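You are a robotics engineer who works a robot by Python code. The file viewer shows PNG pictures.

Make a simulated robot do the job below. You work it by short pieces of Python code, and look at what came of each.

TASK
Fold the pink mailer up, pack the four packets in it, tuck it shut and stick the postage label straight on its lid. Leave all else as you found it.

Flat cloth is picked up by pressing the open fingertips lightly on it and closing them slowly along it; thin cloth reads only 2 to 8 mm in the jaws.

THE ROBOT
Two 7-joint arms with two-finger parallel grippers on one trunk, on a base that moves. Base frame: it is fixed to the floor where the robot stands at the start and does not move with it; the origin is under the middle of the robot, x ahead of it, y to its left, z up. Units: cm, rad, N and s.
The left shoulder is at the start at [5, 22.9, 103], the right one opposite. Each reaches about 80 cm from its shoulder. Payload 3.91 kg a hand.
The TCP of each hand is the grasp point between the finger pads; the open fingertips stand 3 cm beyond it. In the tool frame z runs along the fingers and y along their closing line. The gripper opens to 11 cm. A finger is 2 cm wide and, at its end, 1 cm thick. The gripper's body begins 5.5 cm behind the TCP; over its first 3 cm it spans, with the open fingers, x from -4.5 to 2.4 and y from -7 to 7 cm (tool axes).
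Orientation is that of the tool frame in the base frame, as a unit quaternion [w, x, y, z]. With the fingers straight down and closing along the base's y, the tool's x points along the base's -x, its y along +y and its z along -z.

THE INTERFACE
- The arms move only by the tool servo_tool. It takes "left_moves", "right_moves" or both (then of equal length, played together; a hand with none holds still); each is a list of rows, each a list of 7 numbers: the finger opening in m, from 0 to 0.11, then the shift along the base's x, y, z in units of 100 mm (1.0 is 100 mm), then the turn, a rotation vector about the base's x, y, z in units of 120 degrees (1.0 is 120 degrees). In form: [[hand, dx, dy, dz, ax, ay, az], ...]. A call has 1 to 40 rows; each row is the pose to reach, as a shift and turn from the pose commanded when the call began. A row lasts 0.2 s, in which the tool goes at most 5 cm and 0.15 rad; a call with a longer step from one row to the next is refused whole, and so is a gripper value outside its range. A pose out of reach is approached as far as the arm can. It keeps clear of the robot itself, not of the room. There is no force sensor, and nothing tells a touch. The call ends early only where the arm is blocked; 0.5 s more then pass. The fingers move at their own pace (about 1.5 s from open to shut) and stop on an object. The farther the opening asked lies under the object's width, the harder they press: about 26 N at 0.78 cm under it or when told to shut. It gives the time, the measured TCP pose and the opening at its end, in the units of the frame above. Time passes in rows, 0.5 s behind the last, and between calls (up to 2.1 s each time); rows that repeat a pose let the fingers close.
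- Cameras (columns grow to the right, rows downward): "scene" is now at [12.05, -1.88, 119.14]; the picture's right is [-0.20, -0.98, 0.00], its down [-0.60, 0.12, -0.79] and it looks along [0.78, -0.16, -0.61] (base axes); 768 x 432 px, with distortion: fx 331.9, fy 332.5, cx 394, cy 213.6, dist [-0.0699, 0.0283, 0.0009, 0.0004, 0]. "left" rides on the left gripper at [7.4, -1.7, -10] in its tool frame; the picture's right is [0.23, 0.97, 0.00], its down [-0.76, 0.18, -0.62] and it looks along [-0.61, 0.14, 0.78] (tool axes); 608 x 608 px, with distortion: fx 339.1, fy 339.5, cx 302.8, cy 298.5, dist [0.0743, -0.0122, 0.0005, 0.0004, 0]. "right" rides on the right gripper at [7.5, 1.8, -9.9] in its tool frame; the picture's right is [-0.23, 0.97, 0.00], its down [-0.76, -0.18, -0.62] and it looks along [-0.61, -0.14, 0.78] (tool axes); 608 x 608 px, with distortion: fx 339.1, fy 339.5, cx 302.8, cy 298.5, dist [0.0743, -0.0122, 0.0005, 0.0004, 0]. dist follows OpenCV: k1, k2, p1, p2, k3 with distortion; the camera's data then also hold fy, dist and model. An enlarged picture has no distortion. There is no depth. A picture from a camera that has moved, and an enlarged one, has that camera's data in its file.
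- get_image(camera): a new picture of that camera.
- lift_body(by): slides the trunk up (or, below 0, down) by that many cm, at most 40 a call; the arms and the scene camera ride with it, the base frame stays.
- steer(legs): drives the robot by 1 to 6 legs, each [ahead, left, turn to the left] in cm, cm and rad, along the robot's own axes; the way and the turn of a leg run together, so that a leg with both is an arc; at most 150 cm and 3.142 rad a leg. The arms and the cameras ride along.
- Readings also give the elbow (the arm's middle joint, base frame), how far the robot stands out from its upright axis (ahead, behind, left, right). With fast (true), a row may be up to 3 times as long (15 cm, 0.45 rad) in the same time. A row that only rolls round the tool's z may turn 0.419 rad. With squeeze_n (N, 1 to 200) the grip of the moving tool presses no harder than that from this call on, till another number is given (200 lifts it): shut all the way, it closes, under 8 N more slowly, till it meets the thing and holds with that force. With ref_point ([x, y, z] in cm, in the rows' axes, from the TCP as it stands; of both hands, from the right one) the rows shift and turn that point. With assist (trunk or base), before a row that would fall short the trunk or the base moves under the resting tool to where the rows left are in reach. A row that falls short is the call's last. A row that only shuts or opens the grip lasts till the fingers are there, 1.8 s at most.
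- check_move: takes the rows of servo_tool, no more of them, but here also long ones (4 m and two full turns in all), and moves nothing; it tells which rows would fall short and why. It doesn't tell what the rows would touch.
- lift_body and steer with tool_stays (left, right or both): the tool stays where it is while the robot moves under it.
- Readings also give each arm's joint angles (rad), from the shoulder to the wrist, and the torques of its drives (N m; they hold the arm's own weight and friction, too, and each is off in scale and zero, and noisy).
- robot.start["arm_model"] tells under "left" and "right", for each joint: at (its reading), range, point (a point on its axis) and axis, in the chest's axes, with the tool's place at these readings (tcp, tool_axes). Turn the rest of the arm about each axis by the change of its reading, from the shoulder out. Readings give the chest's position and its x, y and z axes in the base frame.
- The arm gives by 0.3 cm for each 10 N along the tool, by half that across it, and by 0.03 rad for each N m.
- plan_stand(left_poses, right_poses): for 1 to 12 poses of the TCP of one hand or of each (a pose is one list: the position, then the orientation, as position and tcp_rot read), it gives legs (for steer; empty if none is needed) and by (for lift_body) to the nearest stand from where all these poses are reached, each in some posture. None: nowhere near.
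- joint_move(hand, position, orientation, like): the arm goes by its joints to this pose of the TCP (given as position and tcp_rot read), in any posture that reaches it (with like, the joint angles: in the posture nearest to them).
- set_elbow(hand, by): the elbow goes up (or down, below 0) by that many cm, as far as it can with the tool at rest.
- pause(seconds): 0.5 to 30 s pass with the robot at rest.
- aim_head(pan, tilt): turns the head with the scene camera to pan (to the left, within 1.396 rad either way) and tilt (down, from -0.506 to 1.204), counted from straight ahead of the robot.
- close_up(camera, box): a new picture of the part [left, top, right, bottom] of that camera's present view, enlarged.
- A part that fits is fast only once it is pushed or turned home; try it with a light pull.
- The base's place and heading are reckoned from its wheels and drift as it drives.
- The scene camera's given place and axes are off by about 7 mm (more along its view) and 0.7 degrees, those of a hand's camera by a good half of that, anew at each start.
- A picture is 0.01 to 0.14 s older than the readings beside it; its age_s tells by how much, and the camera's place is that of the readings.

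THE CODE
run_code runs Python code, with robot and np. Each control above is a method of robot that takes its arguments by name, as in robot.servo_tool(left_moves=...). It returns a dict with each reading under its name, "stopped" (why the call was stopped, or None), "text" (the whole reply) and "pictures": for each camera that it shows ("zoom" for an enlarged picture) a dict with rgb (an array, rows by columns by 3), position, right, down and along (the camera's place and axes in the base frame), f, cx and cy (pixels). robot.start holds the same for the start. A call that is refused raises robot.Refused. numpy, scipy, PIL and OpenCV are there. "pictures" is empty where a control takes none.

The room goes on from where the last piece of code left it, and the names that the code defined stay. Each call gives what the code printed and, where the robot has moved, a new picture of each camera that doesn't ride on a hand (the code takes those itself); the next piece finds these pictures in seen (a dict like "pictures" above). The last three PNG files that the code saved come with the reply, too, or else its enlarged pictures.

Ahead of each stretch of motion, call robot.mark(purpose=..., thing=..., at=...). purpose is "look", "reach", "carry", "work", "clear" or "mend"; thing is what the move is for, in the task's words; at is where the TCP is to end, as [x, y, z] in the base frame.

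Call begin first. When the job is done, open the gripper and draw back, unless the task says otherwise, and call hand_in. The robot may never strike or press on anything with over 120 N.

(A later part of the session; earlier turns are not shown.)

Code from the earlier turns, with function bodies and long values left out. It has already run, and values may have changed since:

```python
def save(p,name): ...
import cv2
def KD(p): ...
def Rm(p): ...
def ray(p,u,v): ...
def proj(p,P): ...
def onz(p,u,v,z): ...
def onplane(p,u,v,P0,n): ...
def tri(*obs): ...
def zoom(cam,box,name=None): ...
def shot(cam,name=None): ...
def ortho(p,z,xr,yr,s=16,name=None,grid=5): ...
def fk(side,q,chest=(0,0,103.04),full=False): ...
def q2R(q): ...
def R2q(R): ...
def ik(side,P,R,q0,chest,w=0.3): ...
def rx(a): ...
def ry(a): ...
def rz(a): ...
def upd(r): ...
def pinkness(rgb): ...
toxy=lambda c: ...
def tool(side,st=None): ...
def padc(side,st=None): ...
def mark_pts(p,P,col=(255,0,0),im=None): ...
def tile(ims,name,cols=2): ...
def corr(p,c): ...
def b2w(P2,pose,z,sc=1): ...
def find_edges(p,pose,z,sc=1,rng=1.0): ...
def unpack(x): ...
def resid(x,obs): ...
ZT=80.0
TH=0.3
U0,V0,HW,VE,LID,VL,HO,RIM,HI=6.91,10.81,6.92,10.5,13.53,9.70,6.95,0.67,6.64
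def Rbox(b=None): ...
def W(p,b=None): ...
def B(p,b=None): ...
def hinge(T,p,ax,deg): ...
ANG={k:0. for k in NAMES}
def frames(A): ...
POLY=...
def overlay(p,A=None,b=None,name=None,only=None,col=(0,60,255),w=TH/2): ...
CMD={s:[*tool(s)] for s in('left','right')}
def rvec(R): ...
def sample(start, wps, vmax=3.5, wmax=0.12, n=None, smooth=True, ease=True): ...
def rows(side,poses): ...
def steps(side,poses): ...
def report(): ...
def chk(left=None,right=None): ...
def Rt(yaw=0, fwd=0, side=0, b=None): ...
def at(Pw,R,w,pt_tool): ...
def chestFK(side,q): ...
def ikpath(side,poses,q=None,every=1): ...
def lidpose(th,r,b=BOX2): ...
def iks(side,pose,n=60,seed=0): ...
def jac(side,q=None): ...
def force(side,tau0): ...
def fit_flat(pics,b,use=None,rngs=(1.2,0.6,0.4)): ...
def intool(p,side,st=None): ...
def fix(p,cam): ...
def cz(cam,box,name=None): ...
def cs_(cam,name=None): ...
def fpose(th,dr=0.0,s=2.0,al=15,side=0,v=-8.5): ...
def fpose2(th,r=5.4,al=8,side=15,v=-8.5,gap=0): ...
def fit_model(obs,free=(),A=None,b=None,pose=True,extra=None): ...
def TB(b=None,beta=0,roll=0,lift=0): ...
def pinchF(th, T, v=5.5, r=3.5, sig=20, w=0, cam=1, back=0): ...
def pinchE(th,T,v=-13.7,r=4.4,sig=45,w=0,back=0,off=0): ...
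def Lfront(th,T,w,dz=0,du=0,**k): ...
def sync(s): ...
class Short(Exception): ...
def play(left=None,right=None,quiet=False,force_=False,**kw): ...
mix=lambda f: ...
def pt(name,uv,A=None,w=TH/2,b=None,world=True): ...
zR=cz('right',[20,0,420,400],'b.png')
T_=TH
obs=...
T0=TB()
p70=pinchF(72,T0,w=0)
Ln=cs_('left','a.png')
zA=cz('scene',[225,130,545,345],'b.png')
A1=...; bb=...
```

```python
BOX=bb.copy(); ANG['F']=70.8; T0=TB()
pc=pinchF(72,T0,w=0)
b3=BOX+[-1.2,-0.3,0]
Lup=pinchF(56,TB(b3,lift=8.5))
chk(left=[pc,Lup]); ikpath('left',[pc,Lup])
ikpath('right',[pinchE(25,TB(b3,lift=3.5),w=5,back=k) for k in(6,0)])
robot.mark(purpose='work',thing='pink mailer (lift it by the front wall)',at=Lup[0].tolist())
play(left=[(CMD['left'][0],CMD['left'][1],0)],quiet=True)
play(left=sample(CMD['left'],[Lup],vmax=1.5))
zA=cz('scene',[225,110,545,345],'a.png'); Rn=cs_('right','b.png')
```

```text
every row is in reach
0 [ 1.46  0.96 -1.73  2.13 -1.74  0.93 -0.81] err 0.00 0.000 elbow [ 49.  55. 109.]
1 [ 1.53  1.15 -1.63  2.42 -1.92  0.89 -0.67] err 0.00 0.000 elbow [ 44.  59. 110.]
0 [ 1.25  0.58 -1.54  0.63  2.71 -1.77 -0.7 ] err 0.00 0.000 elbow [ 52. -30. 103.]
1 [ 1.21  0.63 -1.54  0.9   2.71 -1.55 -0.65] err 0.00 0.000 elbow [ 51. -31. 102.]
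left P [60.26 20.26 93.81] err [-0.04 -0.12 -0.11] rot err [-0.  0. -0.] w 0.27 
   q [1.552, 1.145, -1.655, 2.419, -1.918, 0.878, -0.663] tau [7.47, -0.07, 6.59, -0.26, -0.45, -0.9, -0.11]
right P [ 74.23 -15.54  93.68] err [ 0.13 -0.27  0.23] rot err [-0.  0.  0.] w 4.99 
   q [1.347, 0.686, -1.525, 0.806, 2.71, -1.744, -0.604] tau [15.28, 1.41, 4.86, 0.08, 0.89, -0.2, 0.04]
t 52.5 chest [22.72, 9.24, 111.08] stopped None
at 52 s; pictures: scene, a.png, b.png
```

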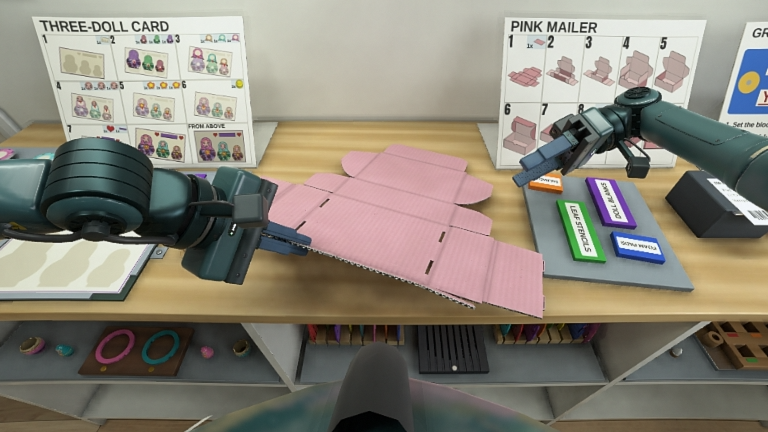

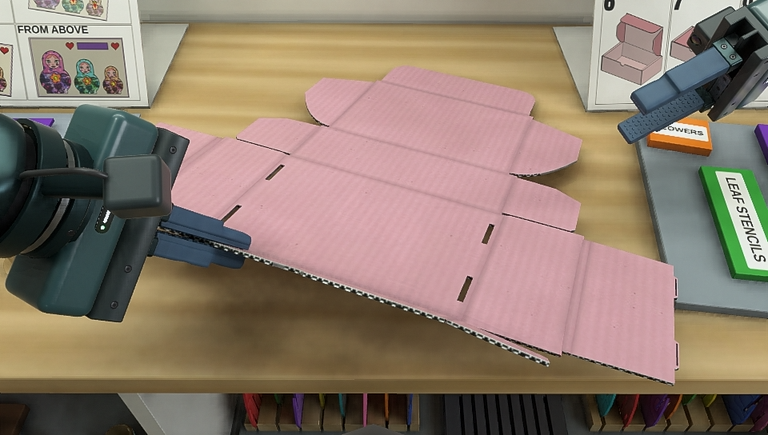

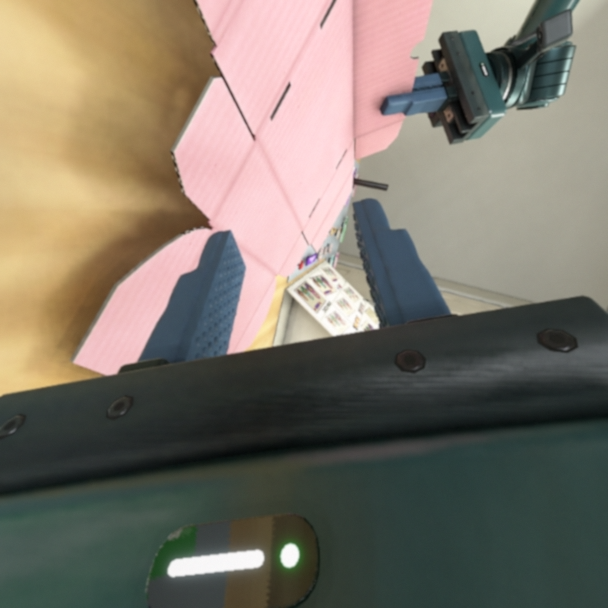

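```python
obs=[(zA,'base',(-3.63,10.17),(232,213),T_),(zA,'base',(3.63,10.17),(275,172),T_),(zA,'base',(-3.63,-10.17),(465,288),T_),(zA,'base',(3.63,-10.17),(487,234),T_),
(Rn,'base',(3.63,-10.17),(281,101),T_),(Rn,'base',(3.63,10.17),(314,207),T_),(Rn,'base',(-3.63,10.17),(342,160),T_),
(zA,'eBR',(11.98,-16.94),(580,204),T_),(Rn,'eBR',(11.98,-16.94),(173,153),T_),(Rn,'eBR',(13.33,-14.5),(186,195),T_),(zA,'lid',(13.95,-9.7),(511,174),T_),(zA,'lid',(13.95,9.7),(329,126),T_),(Rn,'lid',(13.95,-9.7),(212,229),T_),
(zA,'fR',(24.53,-15.68),(582,136),T_),(Rn,'fR',(24.53,-15.68),(74,362),T_),(Rn,'fR',(19.9,-15.68),(118,286),T_),(zA,'fL',(24.53,15.68),(320,78),T_),(zA,'lid',(27.36,-9.7),(531,116),T_),
(zA,'tuck',((33.67,-6),(33.67,6)),(462,76),T_),(zA,'iR',(6.32,-25.07),(673,265),T_),(zA,'iR',(-6.32,-25.07),(674,382),T_),(zA,'eFR',(-11.98,-16.94),(549,364)),(zA,'F',(-13.83,1.2),(274,263)),(Rn,'oR',(7.05,-17.76),(215,50),T_)]
A1,bb=fit_model(obs,['beta','lift','roll','F','Bk','lid','tuck','oR','iR','eBR','fR'],dict(ANG,F=40,beta=-15,lift=8.5),b3)
overlay(zA,A1,bb,'a.png',w=TH); overlay(Rn,A1,bb,'b.png',w=TH)
print(pt('eBR',[(11.3,-13.7)],A1,b=bb),pt('tuck',[(27.4,0),(33.6,0)],A1,b=bb))
```

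```text
box [67.247, 10.199, -0.406] {'beta': -12.4, 'lift': 8.4, 'roll': 0.3, 'F': 42.6, 'Bk': 0.0, 'lid': 0.9, 'tuck': 1.0, 'oR': 1.2, 'iR': -0.1, 'eBR': 0.6, 'fR': 1.6} max res 0.41 rms 0.10
[[71.84 -6.67 84.62]] [[91.74 -0.3  81.43]
 [97.34 -2.71 80.31]]
at 52 s; pictures: a.png, b.png
```

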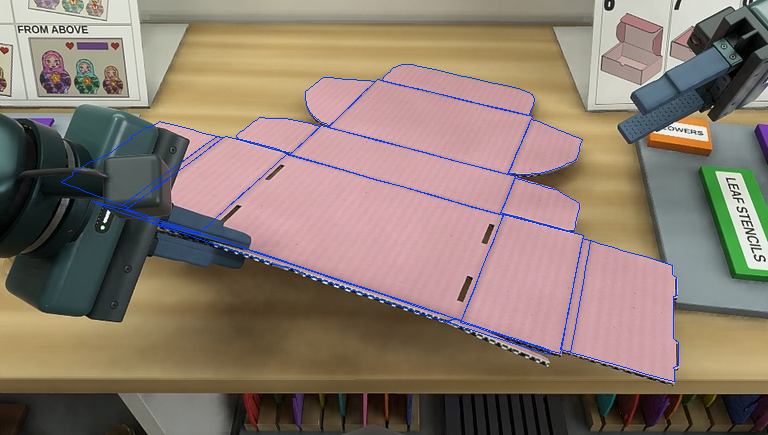

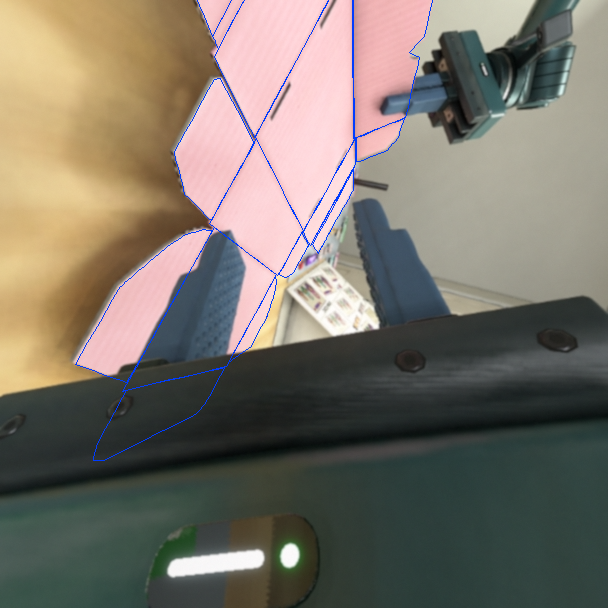

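```python
b3=np.array([67.25,10.2,-0.405]); LF=11.5
sl=-np.degrees(np.arcsin(LF/40.5)); print('slope',sl)
def pinchE2(thabs,T,**k): # thabs: the wall's angle to the level
    be=np.degrees(np.arcsin(T[2,0])); return pinchE(thabs-be,T,**k)
EK=dict(v=-14.0,r=4.3,sig=44)
Tg=TB(b3,beta=-25,lift=LF)
g=pinchE2(16,Tg,w=5.5,**EK); gb=pinchE2(16,Tg,w=5.5,back=5.5,**EK)
A2=dict(ANG,F=56+sl,beta=sl,lift=LF)
for nm,uv in(('ear tip corner',(11.98,-16.94)),('ear chamfer',(13.33,-14.5)),('ear r3.6',(10.5,-14.7)),('ear r5',(11.9,-14.5))):
    print(nm,g[1].T@(pt('eBR',uv,A2,b=b3)[0]-g[0]))
print('tool y',g[1][:,1],'cam',g[0]+g[1]@[7,1.8,-11],'body corner',g[0]+g[1]@[2.4,-5.6,-5.5],g[0]+g[1]@[2.4,5.6,-5.5])
Lup2=pinchF(56,TB(b3,lift=LF))
pr=sample(CMD['right'],[gb],vmax=2,wmax=0.11); pl=sample(CMD['left'],[Lup2],vmax=1.2)
ikpath('right',[gb,g]); chk(left=pl,right=pr+[g])
robot.mark(purpose='reach',thing='pink mailer (right rear ear)',at=g[0].tolist())
play(left=pl,right=pr)
overlay(cs_('right'),A2,b3,'a.png',w=TH)
```

```text
slope -16.496132150004758
ear tip corner [ 1.28 -1.13  0.09]
ear chamfer [-1.27 -1.86  0.97]
ear r3.6 [ 0.54 -0.34  2.55]
ear r5 [-0.43 -1.09  1.84]
tool y [-0.25  0.11  0.96] cam [ 69.01 -21.85  90.21] body corner [ 73.02 -15.81  82.89] [ 70.18 -14.59  93.65]
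0 [ 1.23  0.55 -1.53  0.57  2.77 -1.87 -0.6 ] err 0.00 0.000 elbow [ 52. -29. 102.]
1 [ 1.19  0.62 -1.52  0.88  2.78 -1.64 -0.55] err 0.00 0.000 elbow [ 51. -31. 101.]
every row is in reach
left P [60.39 20.35 96.82] err [ 0.13  0.05 -0.1 ] rot err [-0.  0.  0.] w 0.27 
   q [1.625, 1.148, -1.602, 2.419, -1.794, 0.932, -0.688] tau [7.76, -0.08, 6.58, -1.07, -0.31, -0.92, -0.03]
right P [ 73.89 -14.53  88.84] err [ 0.13 -0.28  0.11] rot err [-0.    0.01 -0.  ] w 5.47 
   q [1.175, 0.529, -1.309, 0.553, 2.597, -1.902, -0.543] tau [15.96, 1.79, 3.37, 0.69, 0.84, -0.3, 0.03]
t 53.5 chest [22.7, 9.24, 111.09] stopped None
at 53 s; pictures: scene, a.png
```

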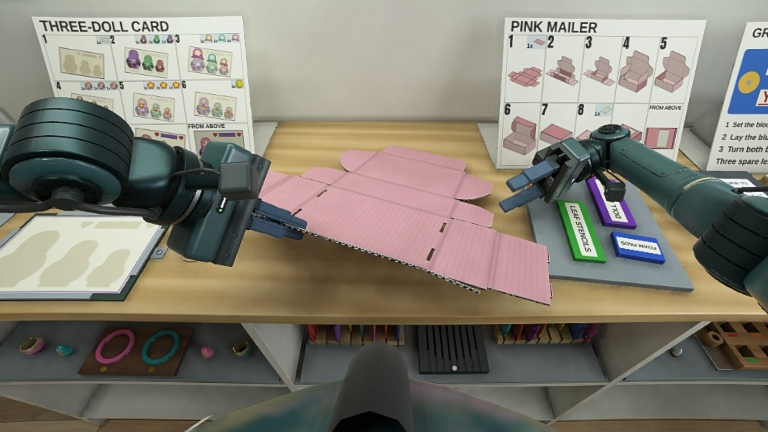

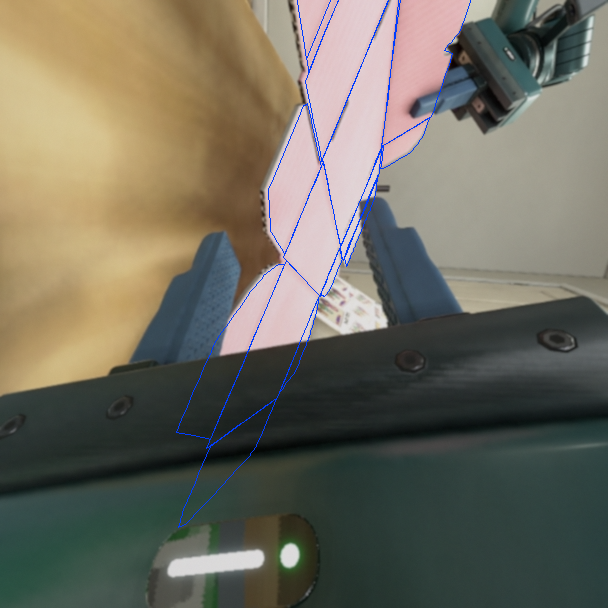

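```python
sync('right')
play(right=sample(CMD['right'],[g],vmax=1.5),quiet=True)
overlay(cs_('right'),A2,b3,'a.png',w=TH)
play(right=[(g[0],g[1],0)])
A3=dict(ANG,F=56-25,beta=-25,lift=LF,Bk=41)
overlay(cs_('right'),A3,b3,'b.png'); overlay(cz('scene',[225,90,585,345]),A3,b3,'c.png')
```

```text
left P [60.47 20.21 96.78] err [ 0.21 -0.09 -0.14] rot err [ 0.01 -0.   -0.  ] w 0.28 
   q [1.627, 1.14, -1.604, 2.419, -1.799, 0.942, -0.684] tau [8.19, 0.62, 7.6, -1.23, -0.14, -1.17, 0.23]
right P [71.5  -9.14 87.55] err [-0.27  0.1  -0.09] rot err [0.01 0.01 0.01] w 0.26 
   q [1.061, 0.597, -1.223, 0.881, 2.569, -1.695, -0.454] tau [13.4, 2.95, 4.31, 0.24, 0.07, 0.13, -0.17]
t 56.0 chest [22.68, 9.1, 110.98] stopped None
at 56 s; pictures: scene, a.png, b.png, c.png
```

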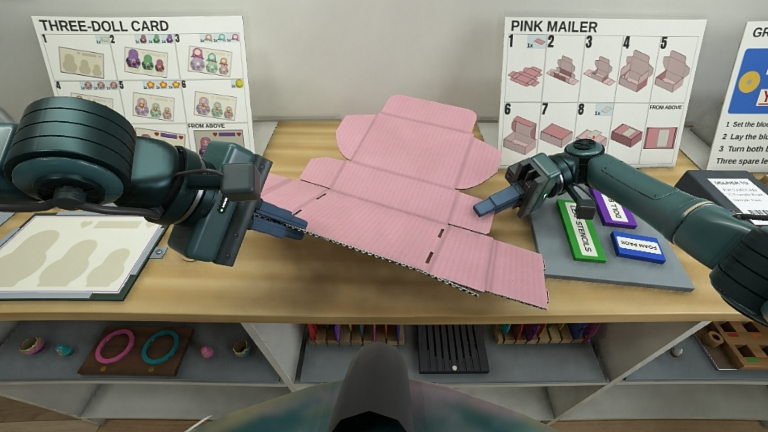

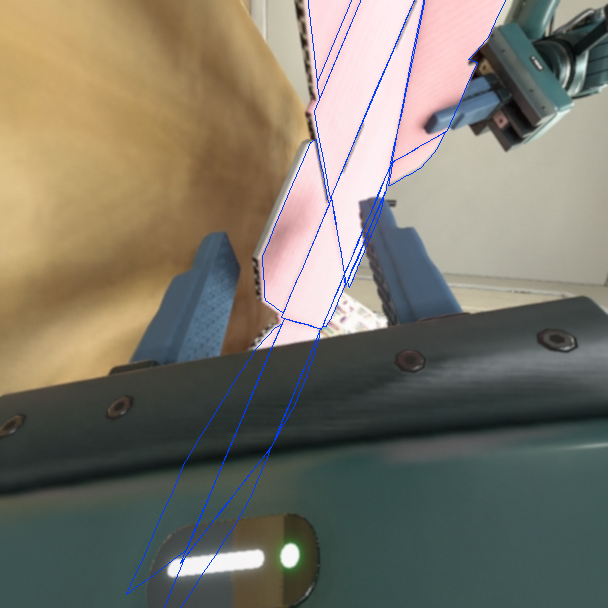

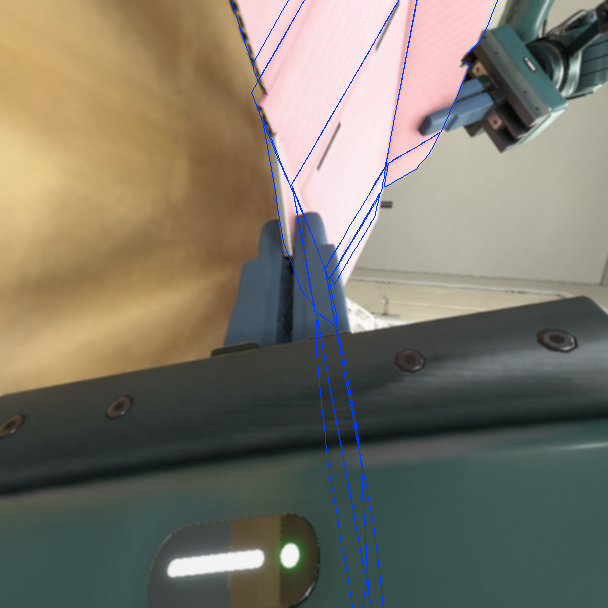

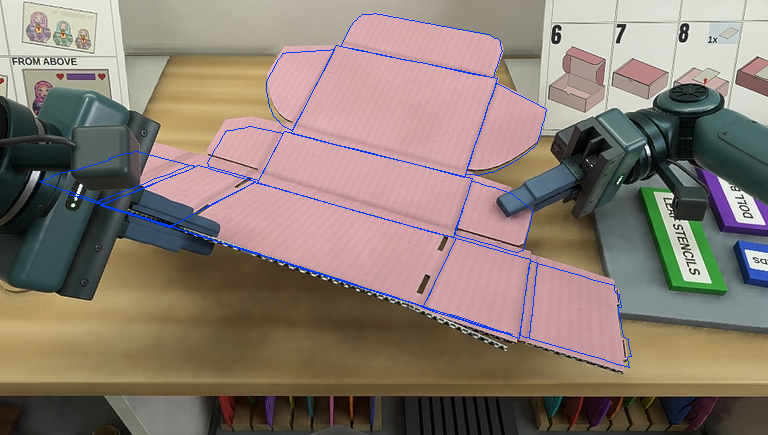

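```python
b2=np.array([68.5,10.5,-0.405]); EK['r']=4.15
pl=[];pr=[]; n=9
for i in range(1,n+1):
    s=i/n; f=s-0.4*np.sin(2*np.pi*s)/(2*np.pi); bb=b3+(b2-b3)*f; lf=LF+(0.15-LF)*f; be=-25*(1-f)
    pl.append(pinchF(56-10*f,TB(bb,lift=lf))); pr.append(pinchE2(16+42*f,TB(bb,beta=be,lift=lf),**EK))
print(steps('left',pl),steps('right',pr))
T2=TB(b2,lift=0.15)
pr2=sample(pr[-1],[pinchE(a,T2,**EK) for a in(70,85,100,115,130,140,146)],wmax=0.115)
pl2=[(pl[-1][0],pl[-1][1],1.6)]*len(pr2)
chk(left=pl+pl2,right=pr+pr2); ikpath('right',pr+pr2,every=3)
robot.mark(purpose='work',thing='pink mailer (fold the back wall up and over)',at=pr2[-1][0].tolist())
play(left=pl+pl2[:9],right=pr+pr2[:9])
BOX=b2.copy(); print([round(float(np.degrees(np.linalg.norm(rvec(p[1]@pr[-1][1].T))))+58) for p in pr2])
```

```text
(np.float64(1.8656341517347077), np.float64(0.026992994873840683)) (np.float64(0.36814720526332456), np.float64(0.11337057847013103))
every row is in reach
0 [ 1.07  0.61 -1.23  0.92  2.53 -1.66 -0.47] err 0.00 0.000 elbow [ 50. -31.  99.]
3 [ 1.09  0.68 -1.23  1.07  2.4  -1.5  -0.58] err 0.00 0.000 elbow [ 49. -33. 100.]
6 [ 1.09  0.78 -1.24  1.31  2.23 -1.28 -0.65] err 0.00 0.000 elbow [ 47. -35. 101.]
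9 [ 1.08  0.84 -1.25  1.46  2.12 -1.14 -0.65] err 0.00 0.000 elbow [ 46. -37. 101.]
12 [ 1.09  0.93 -1.27  1.67  1.94 -0.97 -0.61] err 0.00 0.000 elbow [ 44. -38. 102.]
15 [ 1.07  1.04 -1.33  1.97  1.49 -0.75 -0.42] err 0.00 0.000 elbow [ 41. -40. 103.]
18 [ 0.89  1.07 -1.28  2.21  0.7  -0.7  -0.08] err 0.00 0.000 elbow [ 39. -41. 101.]
21 [ 0.65  1.04 -1.23  2.29  0.09 -0.75  0.06] err 0.00 0.000 elbow [ 37. -40.  98.]
24 [ 0.51  1.   -1.21  2.29 -0.26 -0.76  0.11] err 0.00 0.000 elbow [ 35. -39.  95.]
left P [60.63 20.91 84.91] err [-0.09 -0.03  0.03] rot err [0. 0. 0.] w 1.59 
   q [1.23, 1.175, -1.763, 2.367, -2.578, 0.613, -0.48] tau [7.37, 0.9, 5.72, 2.01, -0.3, -0.52, -0.06]
right P [66.42 -6.11 86.12] err [-0.07  0.03 -0.1 ] rot err [-0.    0.01  0.01] w 0.24 
   q [1.028, 1.077, -1.375, 2.145, 0.984, -0.667, -0.176] tau [9.01, 2.6, 5.87, 0.87, -0.27, 0.66, -0.15]
t 60.2 chest [22.72, 9.29, 111.03] stopped None
[61, 65, 69, 74, 80, 87, 94, 102, 110, 117, 124, 130, 135, 139, 143, 146]
at 60 s; pictures: scene
```

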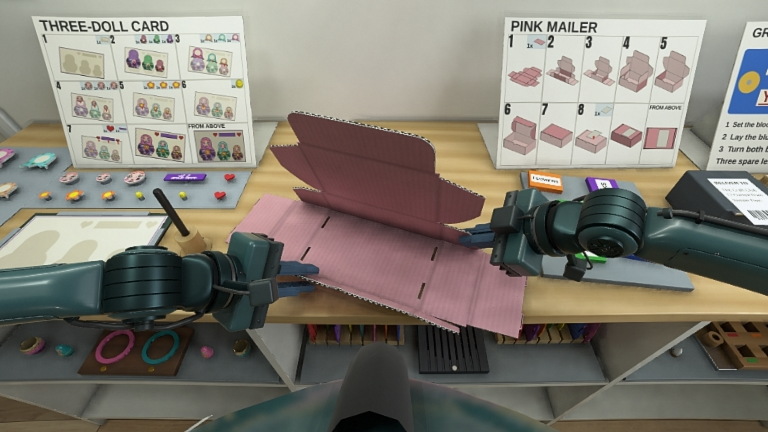

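```python
pr3=pr2[9:]; Lc=pinchF(46,T2,v=8.7,w=1.6)
pl3=sample(CMD['left'],[Lc],n=4,ease=False)
play(left=pl3,right=pr3)
A3=dict(ANG,F=58,beta=0,lift=0,Bk=143)
zA=cz('scene',[200,150,585,365],'a.png'); overlay(cs_('right'),A3,b2,'b.png'); overlay(cs_('left'),A3,b2,'c.png')
```

```text
left P [61.91 23.71 84.86] err [-0.07 -0.17 -0.02] rot err [0. 0. 0.] w 1.59 
   q [1.285, 1.255, -1.799, 2.321, -2.435, 0.515, -0.637] tau [6.28, 1.36, 5.78, 1.47, -0.18, -0.56, 0.0]
right P [63.74 -4.85 84.21] err [0.06 0.08 0.42] rot err [0.01 0.01 0.  ] w 0.43 
   q [0.604, 1.023, -1.307, 2.293, -0.253, -0.773, 0.169] tau [3.63, 2.85, 1.16, 2.27, -0.09, 0.18, -0.52]
t 61.9 chest [22.71, 9.26, 111.03] stopped None
at 62 s; pictures: scene, a.png, b.png, c.png
```

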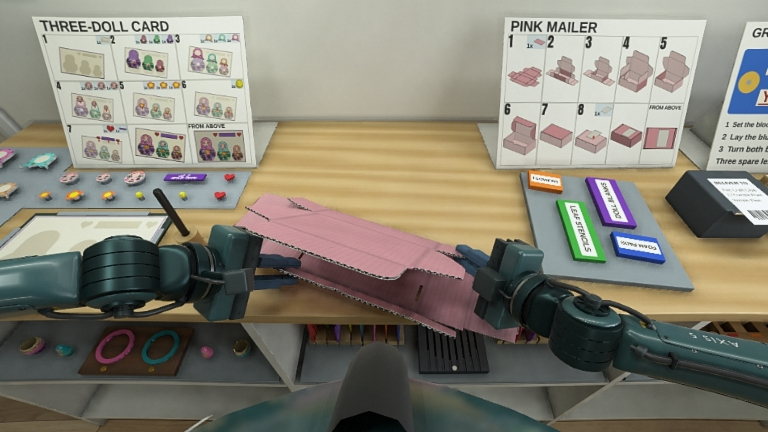

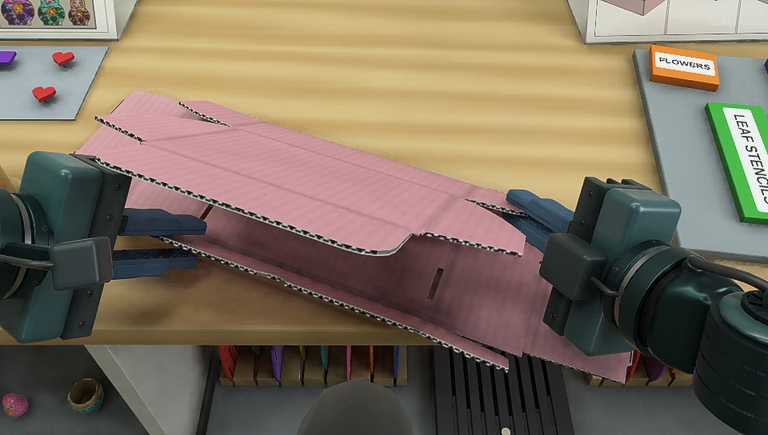

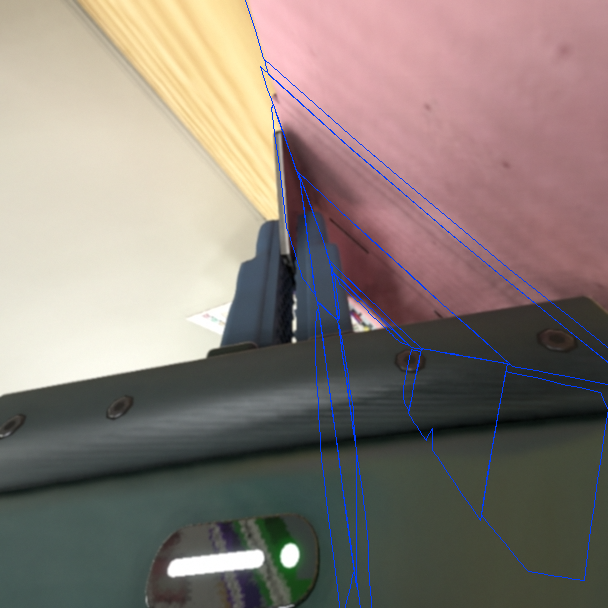

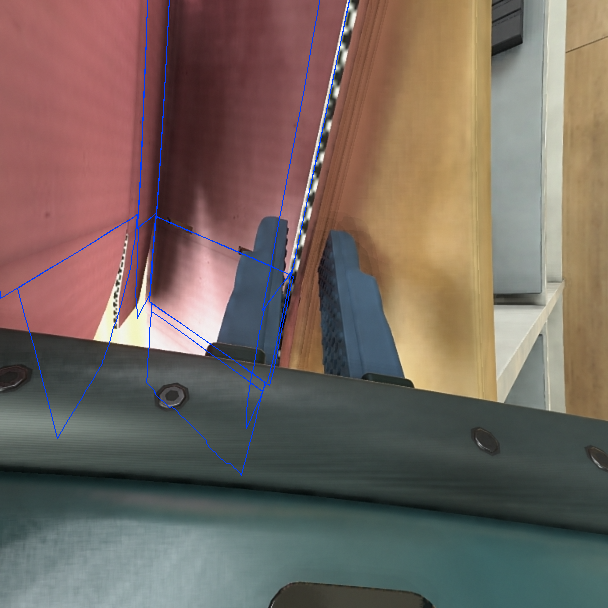

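```python
T2=TB(b2,lift=0.05)
pr=sample(CMD['right'],[pinchE(a,T2,**EK) for a in(135,120,100,82,66)],wmax=0.118)
pl0=sample(CMD['left'],[pinchF(a,T2,v=8.7,w=1.6) for a in(60,75,88)],wmax=0.11)
pl=[tuple(CMD['left'])]*(len(pr)-len(pl0))+pl0; print(len(pr),len(pl0),steps('right',pr),steps('left',pl))
pl[-1]=(pl[-1][0],pl[-1][1],0); pl+= [pl[-1]]*1; pr+=[(pr[-1][0],pr[-1][1],4.5)]
robot.mark(purpose='work',thing='pink mailer (stand the back wall up)',at=pr[-1][0].tolist())
play(left=pl,right=pr)
zA=cz('scene',[200,60,585,345],'a.png'); Rn=cs_('right','b.png'); Ln=cs_('left','c.png')
```

```text
14 8 (np.float64(0.9211421586607038), np.float64(0.14312147402571768)) (np.float64(0.8157904836130478), np.float64(0.12875289174199614))
left P [65.81 22.1  86.6 ] err [-0.01 -0.13  0.08] rot err [ 0. -0. -0.] w 0.28 
   q [1.592, 0.841, -1.803, 1.852, -1.34, 1.133, -1.021] tau [10.43, 0.38, 5.82, -0.66, 0.19, 0.05, 0.0]
right P [70.61 -7.92 86.02] err [-0.22  0.08  0.04] rot err [ 0.   -0.    0.01] w 4.51 
   q [1.122, 0.89, -1.318, 1.553, 2.094, -1.052, -0.665] tau [12.32, 2.62, 6.4, 1.49, 0.6, 0.3, 0.05]
t 66.0 chest [22.64, 9.23, 110.85] stopped None
at 66 s; pictures: scene, a.png, b.png, c.png
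```

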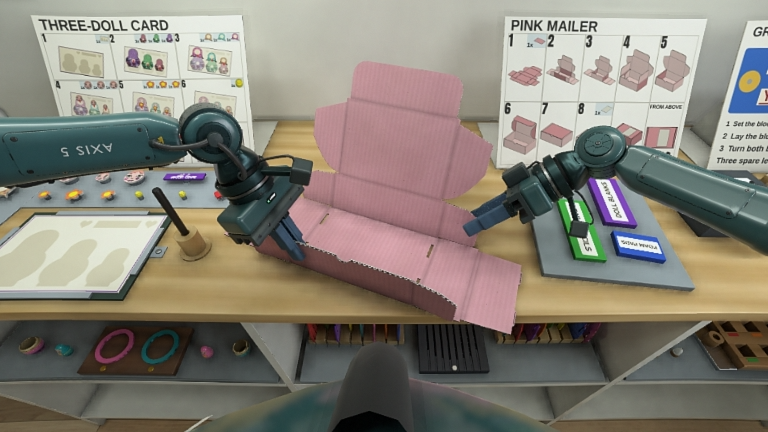

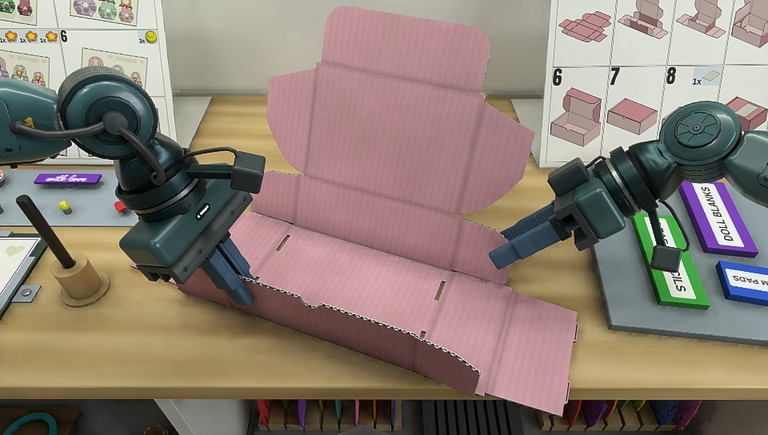

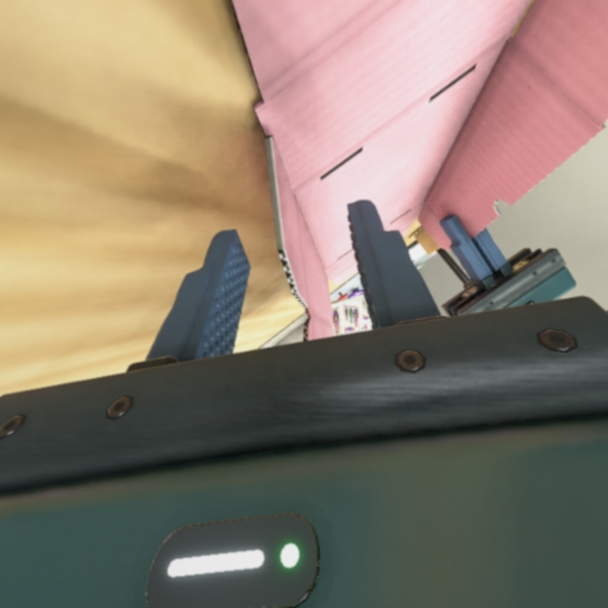

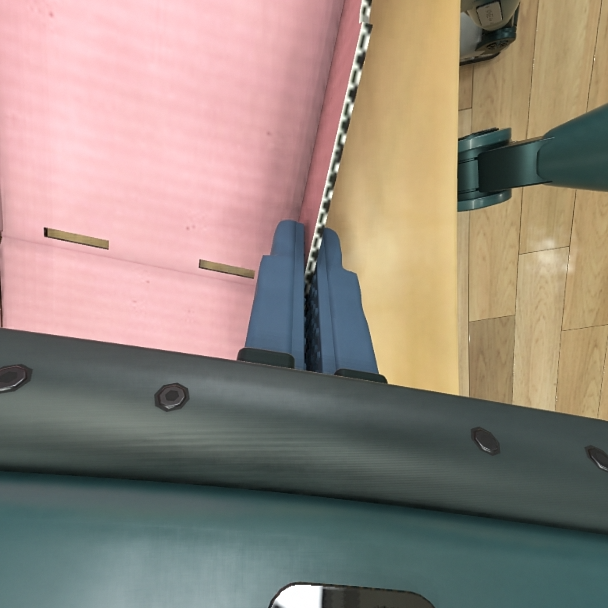

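```python
ANG.update({k:0. for k in ANG})
obs=[(zA,'base',(3.63,10.17),(283,243),T_),(zA,'base',(3.63,-10.17),(440,290),T_),(Rn,'base',(3.63,-10.17),(341,164),T_),(Rn,'base',(-3.63,-10.17),(452,83),T_),(Ln,'base',(3.63,10.17),(76,238),T_),(Ln,'base',(-3.63,10.17),(226,269),T_),
(zA,'iR',(6.32,-25.07),(576,311),T_),(zA,'iR',(-6.32,-25.07),(562,414),T_),(zA,'fR',(24.53,-15.68),(532,130),T_),(zA,'fL',(24.53,15.68),(269,79),T_),(zA,'lid',(27.36,-9.7),(488,95),T_),(zA,'lid',(27.36,9.7),(319,62),T_),(zA,'lid',(13.95,-9.7),(461,213),T_),
(Rn,'eBR',(11.98,-16.94),(281,251)),(Rn,'eBR',(7.65,-16.94),(270,138)),(zA,'eFR',(-11.98,-16.94),(480,370)),(Rn,'F',(-13.83,-1.2),(508,206)),(Ln,'F',(-13.83,1.2),(367,23))]
A1,bb=fit_model(obs,['F','Bk','lid','eFR','eBR'],dict(ANG,F=88,Bk=64),b2)
ANG.update(A1); BOX=bb.copy(); overlay(zA,name='a.png'); print(B(padc('left')).mean(0))
```

```text
box [69.026, 11.362, -0.405] {'F': 89.1, 'Bk': 61.0, 'lid': 2.2, 'eFR': -4.4, 'eBR': 4.1} max res 0.45 rms 0.11
[-7.08  7.59  3.78]
at 66 s; pictures: a.png
```

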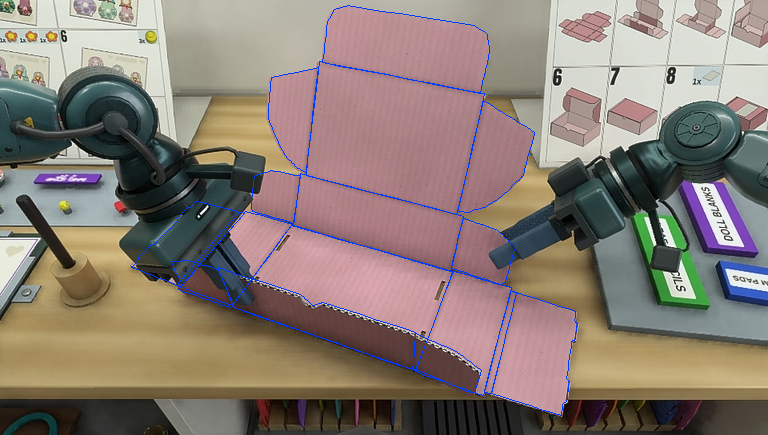

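```python
def hand_parts(side,w):
    h=w/2; cy=1.9 if side=='right' else -1.8
    bx={'tip-':((-1,-h-1,0.7),(1,-h,3)),'tip+':((-1,h,0.7),(1,h+1,3)),'fin-':((-1.15,-h-1.45,-5.5),(1.15,-h,0.7)),'fin+':((-1.15,h,-5.5),(1.15,h+1.45,0.7)),
        'body':((-2.4,-max(5.7,h+1.5),-10.7),(2.4,max(5.7,h+1.5),-5.5)),'motor':((-4.5,-2.2,-10.5),(-2.4,2.2,-5.5))}
    sp={'cam':((7.8,cy,-11.2),2.2),'brk':((5,cy*.65,-12.5),1.2),'neck':((0,0,-13),3.8),'wrist':((0,0,-19),5.8)}
    return bx,sp
def sdf(side,pose,P):
    p=(P-pose[0])@pose[1]; bx,sp=hand_parts(side,pose[2]); out={}
    for k,(lo,hi) in bx.items():
        c=(np.array(lo)+hi)/2; e=(np.array(hi)-lo)/2; q=abs(p-c)-e; out[k]=np.linalg.norm(np.maximum(q,0),axis=1)+np.minimum(q.max(1),0)
    for k,(c,r) in sp.items(): out[k]=np.linalg.norm(p-c,axis=1)-r
    return out
from matplotlib.path import Path as MP
```

```text
Traceback (most recent call last):
  File "code54", line 14, in <module>
    from matplotlib.path import Path as MP
ModuleNotFoundError: No module named 'matplotlib'
at 66 s; pictures: none, as the robot has not moved
```

```python
SAMP={}
for k,pl_ in POLY.items():
    a=np.array(pl_,np.float32); g=[(u,v) for u in np.arange(a[:,0].min(),a[:,0].max(),0.6) for v in np.arange(a[:,1].min(),a[:,1].max(),0.6) if cv2.pointPolygonTest(a,(float(u),float(v)),False)>0]
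    for p,q in zip(a,np.roll(a,-1,0)): g+=list(map(tuple,np.linspace(p,q,int(np.linalg.norm(q-p)/0.25)+2)))
    SAMP[k]=np.array(g,float)
def hand_pts(side,pose):
    bx,sp=hand_parts(side,pose[2]); out=[]
    for lo,hi in bx.values(): out+=[(x,y,z) for x in np.linspace(lo[0],hi[0],3) for y in np.linspace(lo[1],hi[1],3) for z in np.linspace(lo[2],hi[2],3)]
    for c,r in sp.values(): out+=[np.array(c)+r*pose[1].T@d for d in np.r_[np.eye(3),-np.eye(3)]]
    return np.array(out)@pose[1].T+pose[0]
def clear(side,pose,A=None,b=None,thr=0.8,skip=(),other=None):
    A=A or ANG; res=[]
    for k in POLY:
        if k in skip: continue
        d=sdf(side,pose,pt(k,SAMP[k],A,b=b)); j=min(d,key=lambda a:d[a].min())
        if d[j].min()-0.15<thr: res.append('%s/%s %.2f'%(k,j,d[j].min()-0.15))
    H=hand_pts(side,pose)
    if H[:,2].min()-ZT<thr: res.append('table %.2f'%(H[:,2].min()-ZT))
    d=sdf(side,pose,np.r_[np.linspace([70.5,41.5,80],[70.4,41.3,93.8],20)]); m=min(v.min() for v in d.values())-0.6
    if m<3: res.append('PEN %.1f'%m)
    if other is not None:
        d=sdf('left' if side=='right' else 'right',other,H); m=min(v.min() for v in d.values())
        if m<3.5: res.append('hand %.1f'%m)
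    return res
def Rplane(side,th,sig,b=None):
    # hand in a plane through the v axis, raised th from the rear; leaning outward by sig; camera outward
    s=np.radians(sig); t=np.radians(th); rad=np.array([np.cos(t),0,np.sin(t)]); out=np.array([0,-1. if side=='right' else 1.,0])
    z=-np.cos(s)*rad-np.sin(s)*out; x=-np.sin(s)*rad+np.cos(s)*out; return Rbox(b)@np.c_[x,np.cross(z,x),z]
def touch(R,w,which,Pc,m,gap=0.0):
    # put the fingertip(s) against the face with outward normal m at Pc
    h=w/2; ys={'-':(-h-1,-h),'+':(h,h+1),'b':(-h-1,h+1)}[which]; V=np.array([(x,y,3) for x in(-1,1) for y in ys]); c=V.mean(0)
    d=-((V-c)@R.T@m).min(); return (Pc+m*(d+gap)-R@c,R,w)
def earface(nm,A,l,r,b=None):
    g=1 if nm[1]=='B' else -1; s=1 if nm[2]=='L' else -1; uv=[(g*(U0+r),s*(VE+l))]
    P=pt(nm,uv,A,0,b)[0]; return P,(P-pt(nm,uv,A,TH,b)[0])/TH
def earpose(side,nm,phi,R,w,which,l=4.6,r=3.7,dwall=0,gap=0):
    wall='Bk' if nm[1]=='B' else 'F'; A=dict(ANG); A[nm]=phi; A[wall]+=dwall
    P,m=earface(nm,A,l,r); return touch(R,w,which,P,m,gap),A
ANG.update(lid=0,eFR=0,eBR=0,Bk=62)
print(np.degrees(np.linalg.norm(rvec(Rplane('right',66,44)@CMD['right'][1].T))))
wpB=[]
for phi,th,l in((10,70,4.0),(30,76,4.2),(55,84,4.4),(80,92,4.4),(105,100,4.5),(130,108,4.6),(150,113,4.7),(168,116,4.8)):
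    p,A=earpose('right','eBR',phi,Rplane('right',th,42),4.5,'-',l=l,dwall=7*np.cos(np.radians(phi))*min(1,phi/50)); wpB.append(p); print(phi,B(p[0]),clear('right',p,A,other=CMD['left']))
wpF=[]
for phi in(0,25,50,75,100,125,148,168):
    p,A=earpose('right','eFR',phi,Rplane('right',90,42),0,'b',l=4.6); A['eBR']=85; wpF.append(p); print(phi,B(p[0]),clear('right',p,A,other=CMD['left']))
```

```text
0.01702998912035714
10 [  6.87 -16.59   6.43] ['eBR/tip- 0.04']
30 [  5.22 -16.67   6.84] ['eBR/tip- 0.07']
55 [  3.22 -15.97   7.23] ['eBR/tip- 0.14']
80 [  2.04 -14.27   7.46] ['eBR/tip- 0.13']
105 [  1.69 -12.17   7.35] ['eBR/tip- 0.03']
130 [  2.3  -10.     6.64] ['eBR/tip- 0.01']
150 [ 3.27 -8.69  5.75] ['eBR/tip- 0.05']
168 [ 4.11 -7.98  5.01] ['base/tip+ 0.71', 'eBR/tip- 0.08']
0 [ -8.13 -17.11   6.06] ['eFR/fin- -0.11']
25 [ -6.28 -17.26   6.09] ['eFR/tip- 0.11']
50 [ -4.33 -16.51   6.12] ['eFR/tip- 0.14']
75 [ -2.82 -14.79   6.14] ['eFR/tip- 0.05']
100 [ -2.26 -12.75   6.15] ['eFR/tip+ 0.08']
125 [ -2.44 -10.96   6.15] ['eFR/tip+ 0.10']
148 [-3.36 -9.34  6.14] ['eFR/tip+ 0.04']
168 [-4.77 -8.27  6.11] ['F/fin+ 0.62', 'eFR/fin+ -0.08']
at 66 s; pictures: none, as the robot has not moved
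```

```python
wpB=[]
for phi,th,l,r in((10,70,4.0,3.8),(30,76,4.2,3.7),(55,84,4.4,3.7),(80,92,4.4,3.7),(105,100,4.5,3.7),(130,108,4.6,3.8),(150,113,4.7,4.0),(168,115,4.8,4.1)):
    p,A=earpose('right','eBR',phi,Rplane('right',th,42),4.5,'-',l=l,r=r,dwall=7*np.cos(np.radians(phi))*min(1,phi/50)); wpB.append(p)
robot.mark(purpose='work',thing='pink mailer (fold the right rear ear in)',at=wpB[-1][0].tolist())
play(right=sample(CMD['right'],wpB,vmax=1.4,wmax=0.11))
zA=cz('scene',[280,140,540,335],'a.png'); overlay(zA,A,name='b.png'); Rn=cs_('right','c.png')
```

```text
left P [65.87 22.19 86.49] err [ 0.05 -0.04 -0.03] rot err [ 0.   -0.01  0.01] w 0.28 
   q [1.592, 0.843, -1.805, 1.852, -1.344, 1.131, -1.014] tau [9.96, -1.03, 6.56, -0.41, 0.34, -0.23, -0.17]
right P [69.72  2.34 85.45] err [-0.16  0.03  0.06] rot err [-0.01 -0.    0.01] w 4.5 
   q [1.147, 0.757, -1.513, 2.032, 0.667, -0.81, 0.127] tau [11.09, 0.18, 6.61, 2.05, -0.43, 0.56, 0.05]
t 69.2 chest [22.59, 9.22, 110.87] stopped None
at 69 s; pictures: scene, a.png, b.png, c.png
```

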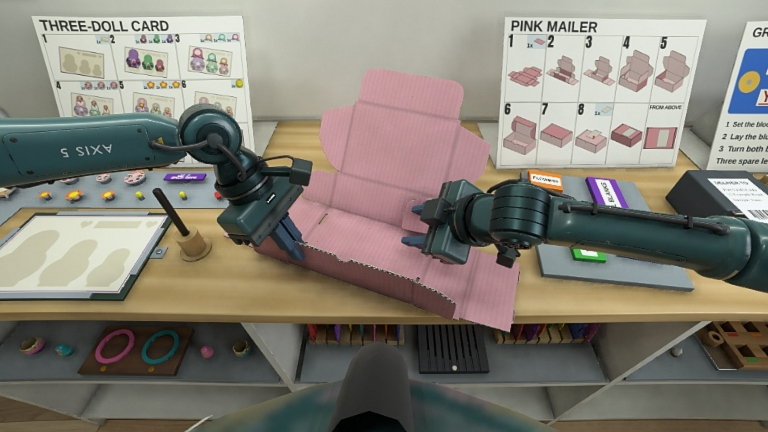

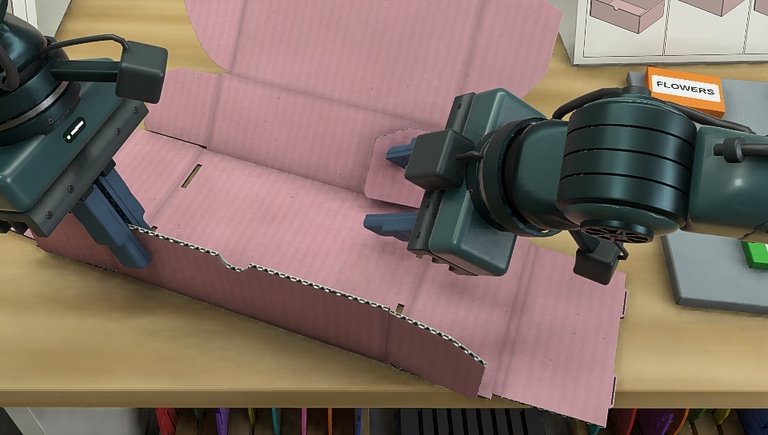

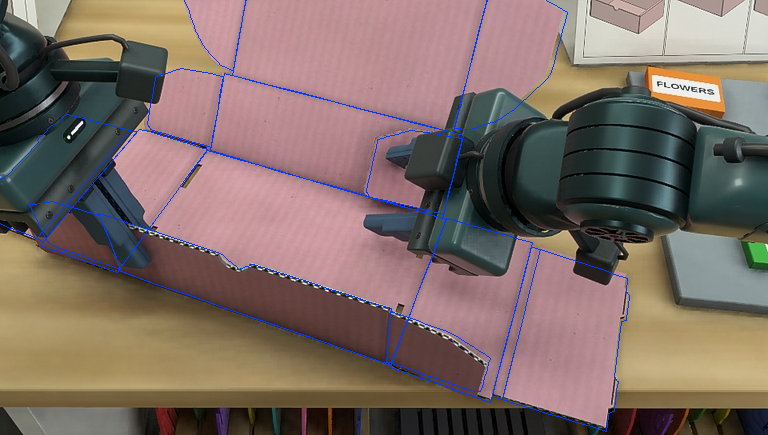

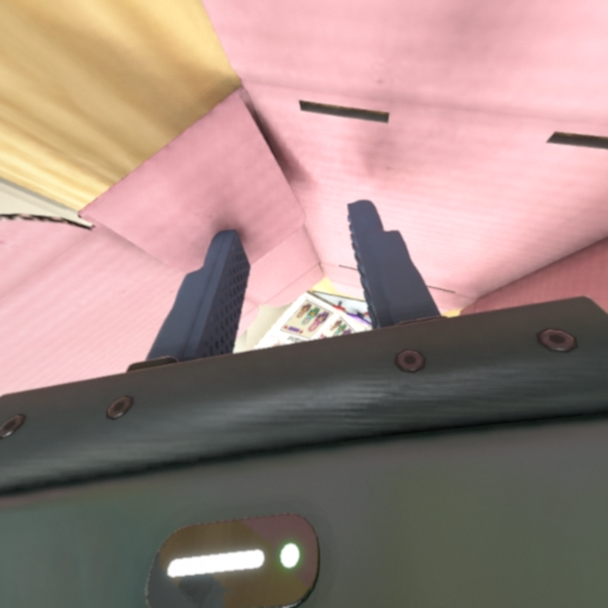

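```python
def tip(side,p,R,w=0): return at(W(p),R,w,[0,0,3])
print(B(padc('right')).mean(0))
R90=Rplane('right',90,42)
tr=[tip('right',[1.8,-7.2,5.6],Rplane('right',108,42)),tip('right',[-0.8,-9.5,8.6],Rplane('right',100,42)),tip('right',[-6.0,-14.0,8.9],R90),tip('right',[-9.0,-15.3,7.2],R90),tip('right',[-9.0,-15.3,4.2],R90)]
wpF=[]
for phi in(3,25,50,75,100,125,148,167):
    p,A=earpose('right','eFR',phi,Rplane('right',90 if phi<140 else 86,42),0,'b',l=4.6); wpF.append(p)
pr=sample(CMD['right'],tr+wpF,vmax=1.9,wmax=0.11); print(len(pr),steps('right',pr))
for i,p in enumerate(pr[:14]): print(i,B(p[0]+3*p[1][:,2]),clear('right',p,dict(ANG,eBR=85),other=CMD['left']))
```

```text
[ 5.13 -6.02  3.42]
23 (np.float64(2.521736643610023), np.float64(0.058119383213365135))
0 [ 4.49 -6.21  3.8 ] ['eBR/fin- -0.28']
1 [ 3.68 -6.49  4.28] ['eBR/fin- 0.00']
2 [ 2.82 -6.8   4.84] ['eBR/fin- 0.37']
3 [ 1.91 -7.16  5.52] []
4 [ 1.01 -7.66  6.5 ] []
5 [ 0.19 -8.48  7.79] []
6 [-0.8 -9.5  8.6] []
7 [ -2.14 -10.84   8.75] []
8 [ -3.77 -12.46   8.85] []
9 [ -5.64 -13.83   8.9 ] []
10 [ -7.91 -14.83   8.33] []
11 [ -9.  -15.3   6.8] []
12 [ -9.   -15.3    4.34] ['eFR/fin- 0.63']
13 [ -7.1  -15.25   3.84] ['eFR/tip- -0.29']
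at 69 s; pictures: none, as the robot has not moved
```

```python
robot.mark(purpose='work',thing='pink mailer (fold the right front ear in)',at=wpF[-1][0].tolist())
play(right=pr)
zA=cz('scene',[280,140,540,335],'a.png'); overlay(zA,dict(A,eBR=85),name='b.png'); Rn=cs_('right','c.png')
```

```text
left P [65.85 22.17 86.49] err [ 0.03 -0.06 -0.03] rot err [ 0. -0. -0.] w 0.28 
   q [1.59, 0.843, -1.805, 1.852, -1.342, 1.131, -1.021] tau [10.16, -1.58, 6.48, 0.1, 0.42, -0.28, -0.04]
right P [61.51  5.78 86.22] err [-0.04  0.25  0.11] rot err [-0.   -0.    0.01] w 0.01 
   q [1.166, 0.768, -1.499, 2.121, 1.154, -0.808, 0.187] tau [10.09, 0.8, 5.97, 2.06, 0.14, 0.82, -0.03]
t 74.4 chest [22.6, 9.22, 110.91] stopped None
at 74 s; pictures: scene, a.png, b.png, c.png
```

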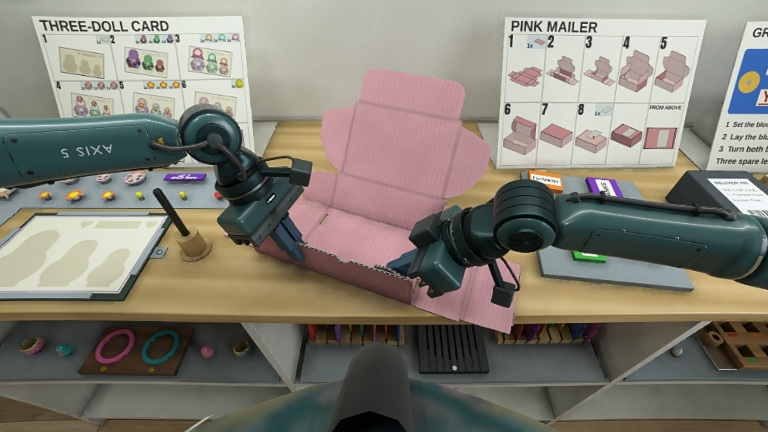

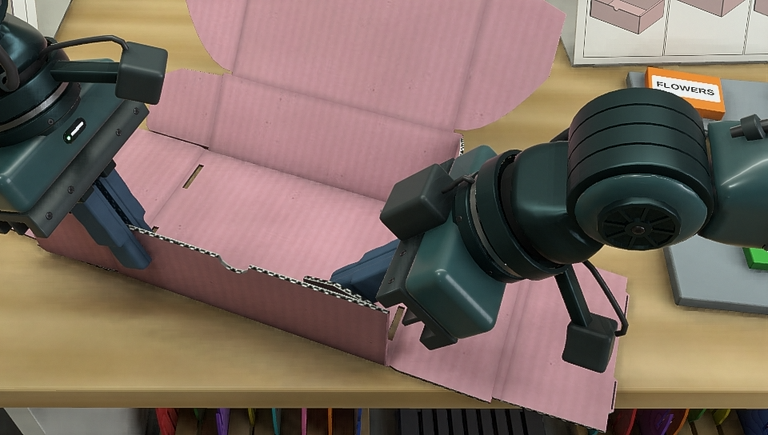

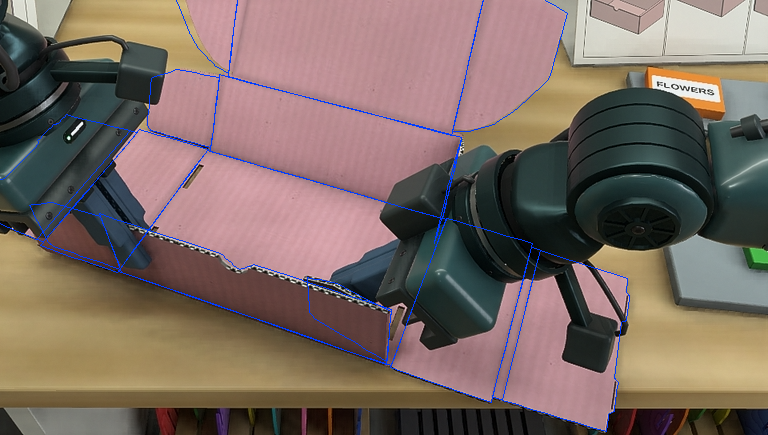

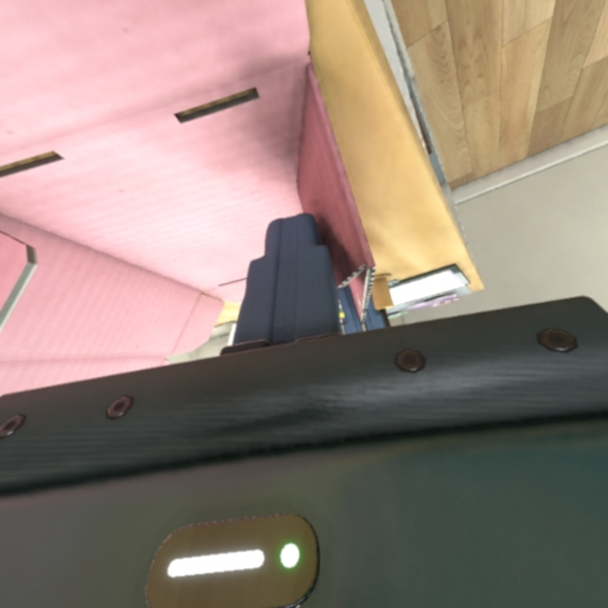

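```python
Rn=cs_('right'); Ln=cs_('left')
obs=[(zA,'base',(3.63,10.17),(191,176),T_),(zA,'base',(-3.63,-10.17),(397,322),T_),(Rn,'base',(-3.63,-10.17),(217,105),T_),(zA,'iR',(6.32,-25.07),(625,275),T_),(zA,'iR',(-6.32,-25.07),(605,427),T_),(zA,'fR',(24.53,-15.68),(564,12),T_),(zA,'lid',(13.95,9.7),(227,73),T_),(zA,'lid',(13.95,-9.7),(455,128),T_),(Rn,'eBR',(7.65,-16.94),(31,250)),(Rn,'eBR',((7.65,-16.94),(11.98,-16.94)),(10,310))]
A1,bb=fit_model(obs,['Bk','eBR'],dict(ANG,Bk=55,eBR=85,F=88))
ANG.update(A1); BOX=bb.copy(); ANG['eFR']=86; ANG['F']=88.5
def rel(pose,b=None): return (B(pose[0],b),Rbox(b).T@pose[1],pose[2])
def absp(r,b=None,lift=0): return (W(r[0]+[0,0,lift],b),Rbox(b)@r[1],r[2])
def holdB(bk,phi=90,e=35,a=2.6,w=0,back=0,dz=0,b=None):
    # right hand pinching the right rear ear; with the wall upright the fingers' lower edge lies on the front ear's tip
    t=np.radians(e); d=np.array([np.cos(t),0,-np.sin(t)]); x=np.array([-np.sin(t),0,-np.cos(t)])
    Tc=np.array([-0.47,-VE,5.22+dz])+a*d-1.1*x; R=np.c_[x,np.cross(d,x),d]; M=np.eye(4); M[:3,:3]=R; M[:3,3]=Tc-(3+back)*d
    F0=frames(dict(ANG,Bk=90,eBR=90))['eBR']; F1=frames(dict(ANG,Bk=bk,eBR=phi))['eBR']; M=TB(b)@F1@np.linalg.inv(F0)@M
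    return (M[:3,3],M[:3,:3],w)
bN=np.array([67.6,10.2,0.40])
for bk in(55,65,75,85,90):
    p=holdB(bk,b=bN); print(bk,B(p[0],bN),clear('right',p,dict(ANG,Bk=bk,eBR=90,eFR=88,F=90),bN,other=absp(rel(CMD['left']),bN)))
ikpath('right',[holdB(55,w=4,back=5,b=bN),holdB(55,b=bN),holdB(90,b=bN)]); ikpath('left',[absp(rel(CMD['left']),bN)])
```

```text
box [69.101, 11.545, -0.397] {'Bk': 55.7, 'eBR': 80.4} max res 0.36 rms 0.09
55 [  4.67 -10.5    9.29] ['eBR/tip+ -0.15']
65 [  3.12 -10.5    8.76] ['eBR/tip+ -0.15']
75 [  1.68 -10.5    7.97] ['eBR/tip- -0.15']
85 [  0.4  -10.5    6.94] ['eFR/fin- 0.58', 'eBR/tip- -0.15']
90 [ -0.17 -10.5    6.35] ['F/body 0.73', 'eFR/fin- -0.20', 'eBR/tip+ -0.15']
0 [ 1.51  0.48 -1.46  1.68  1.29 -1.4   0.77] err 0.00 0.000 elbow [ 55. -27. 109.]
1 [ 1.44  0.43 -1.51  1.59  1.22 -1.32  0.74] err 0.00 0.000 elbow [ 55. -26. 107.]
2 [ 1.04  0.73 -1.45  2.08  0.27 -1.01  1.15] err 0.00 0.000 elbow [ 47. -34.  99.]
0 [ 1.43  0.76 -1.68  2.28 -1.96  1.18  0.43] err 0.00 0.000 elbow [ 53.  51. 107.]
at 74 s; pictures: none, as the robot has not moved
```

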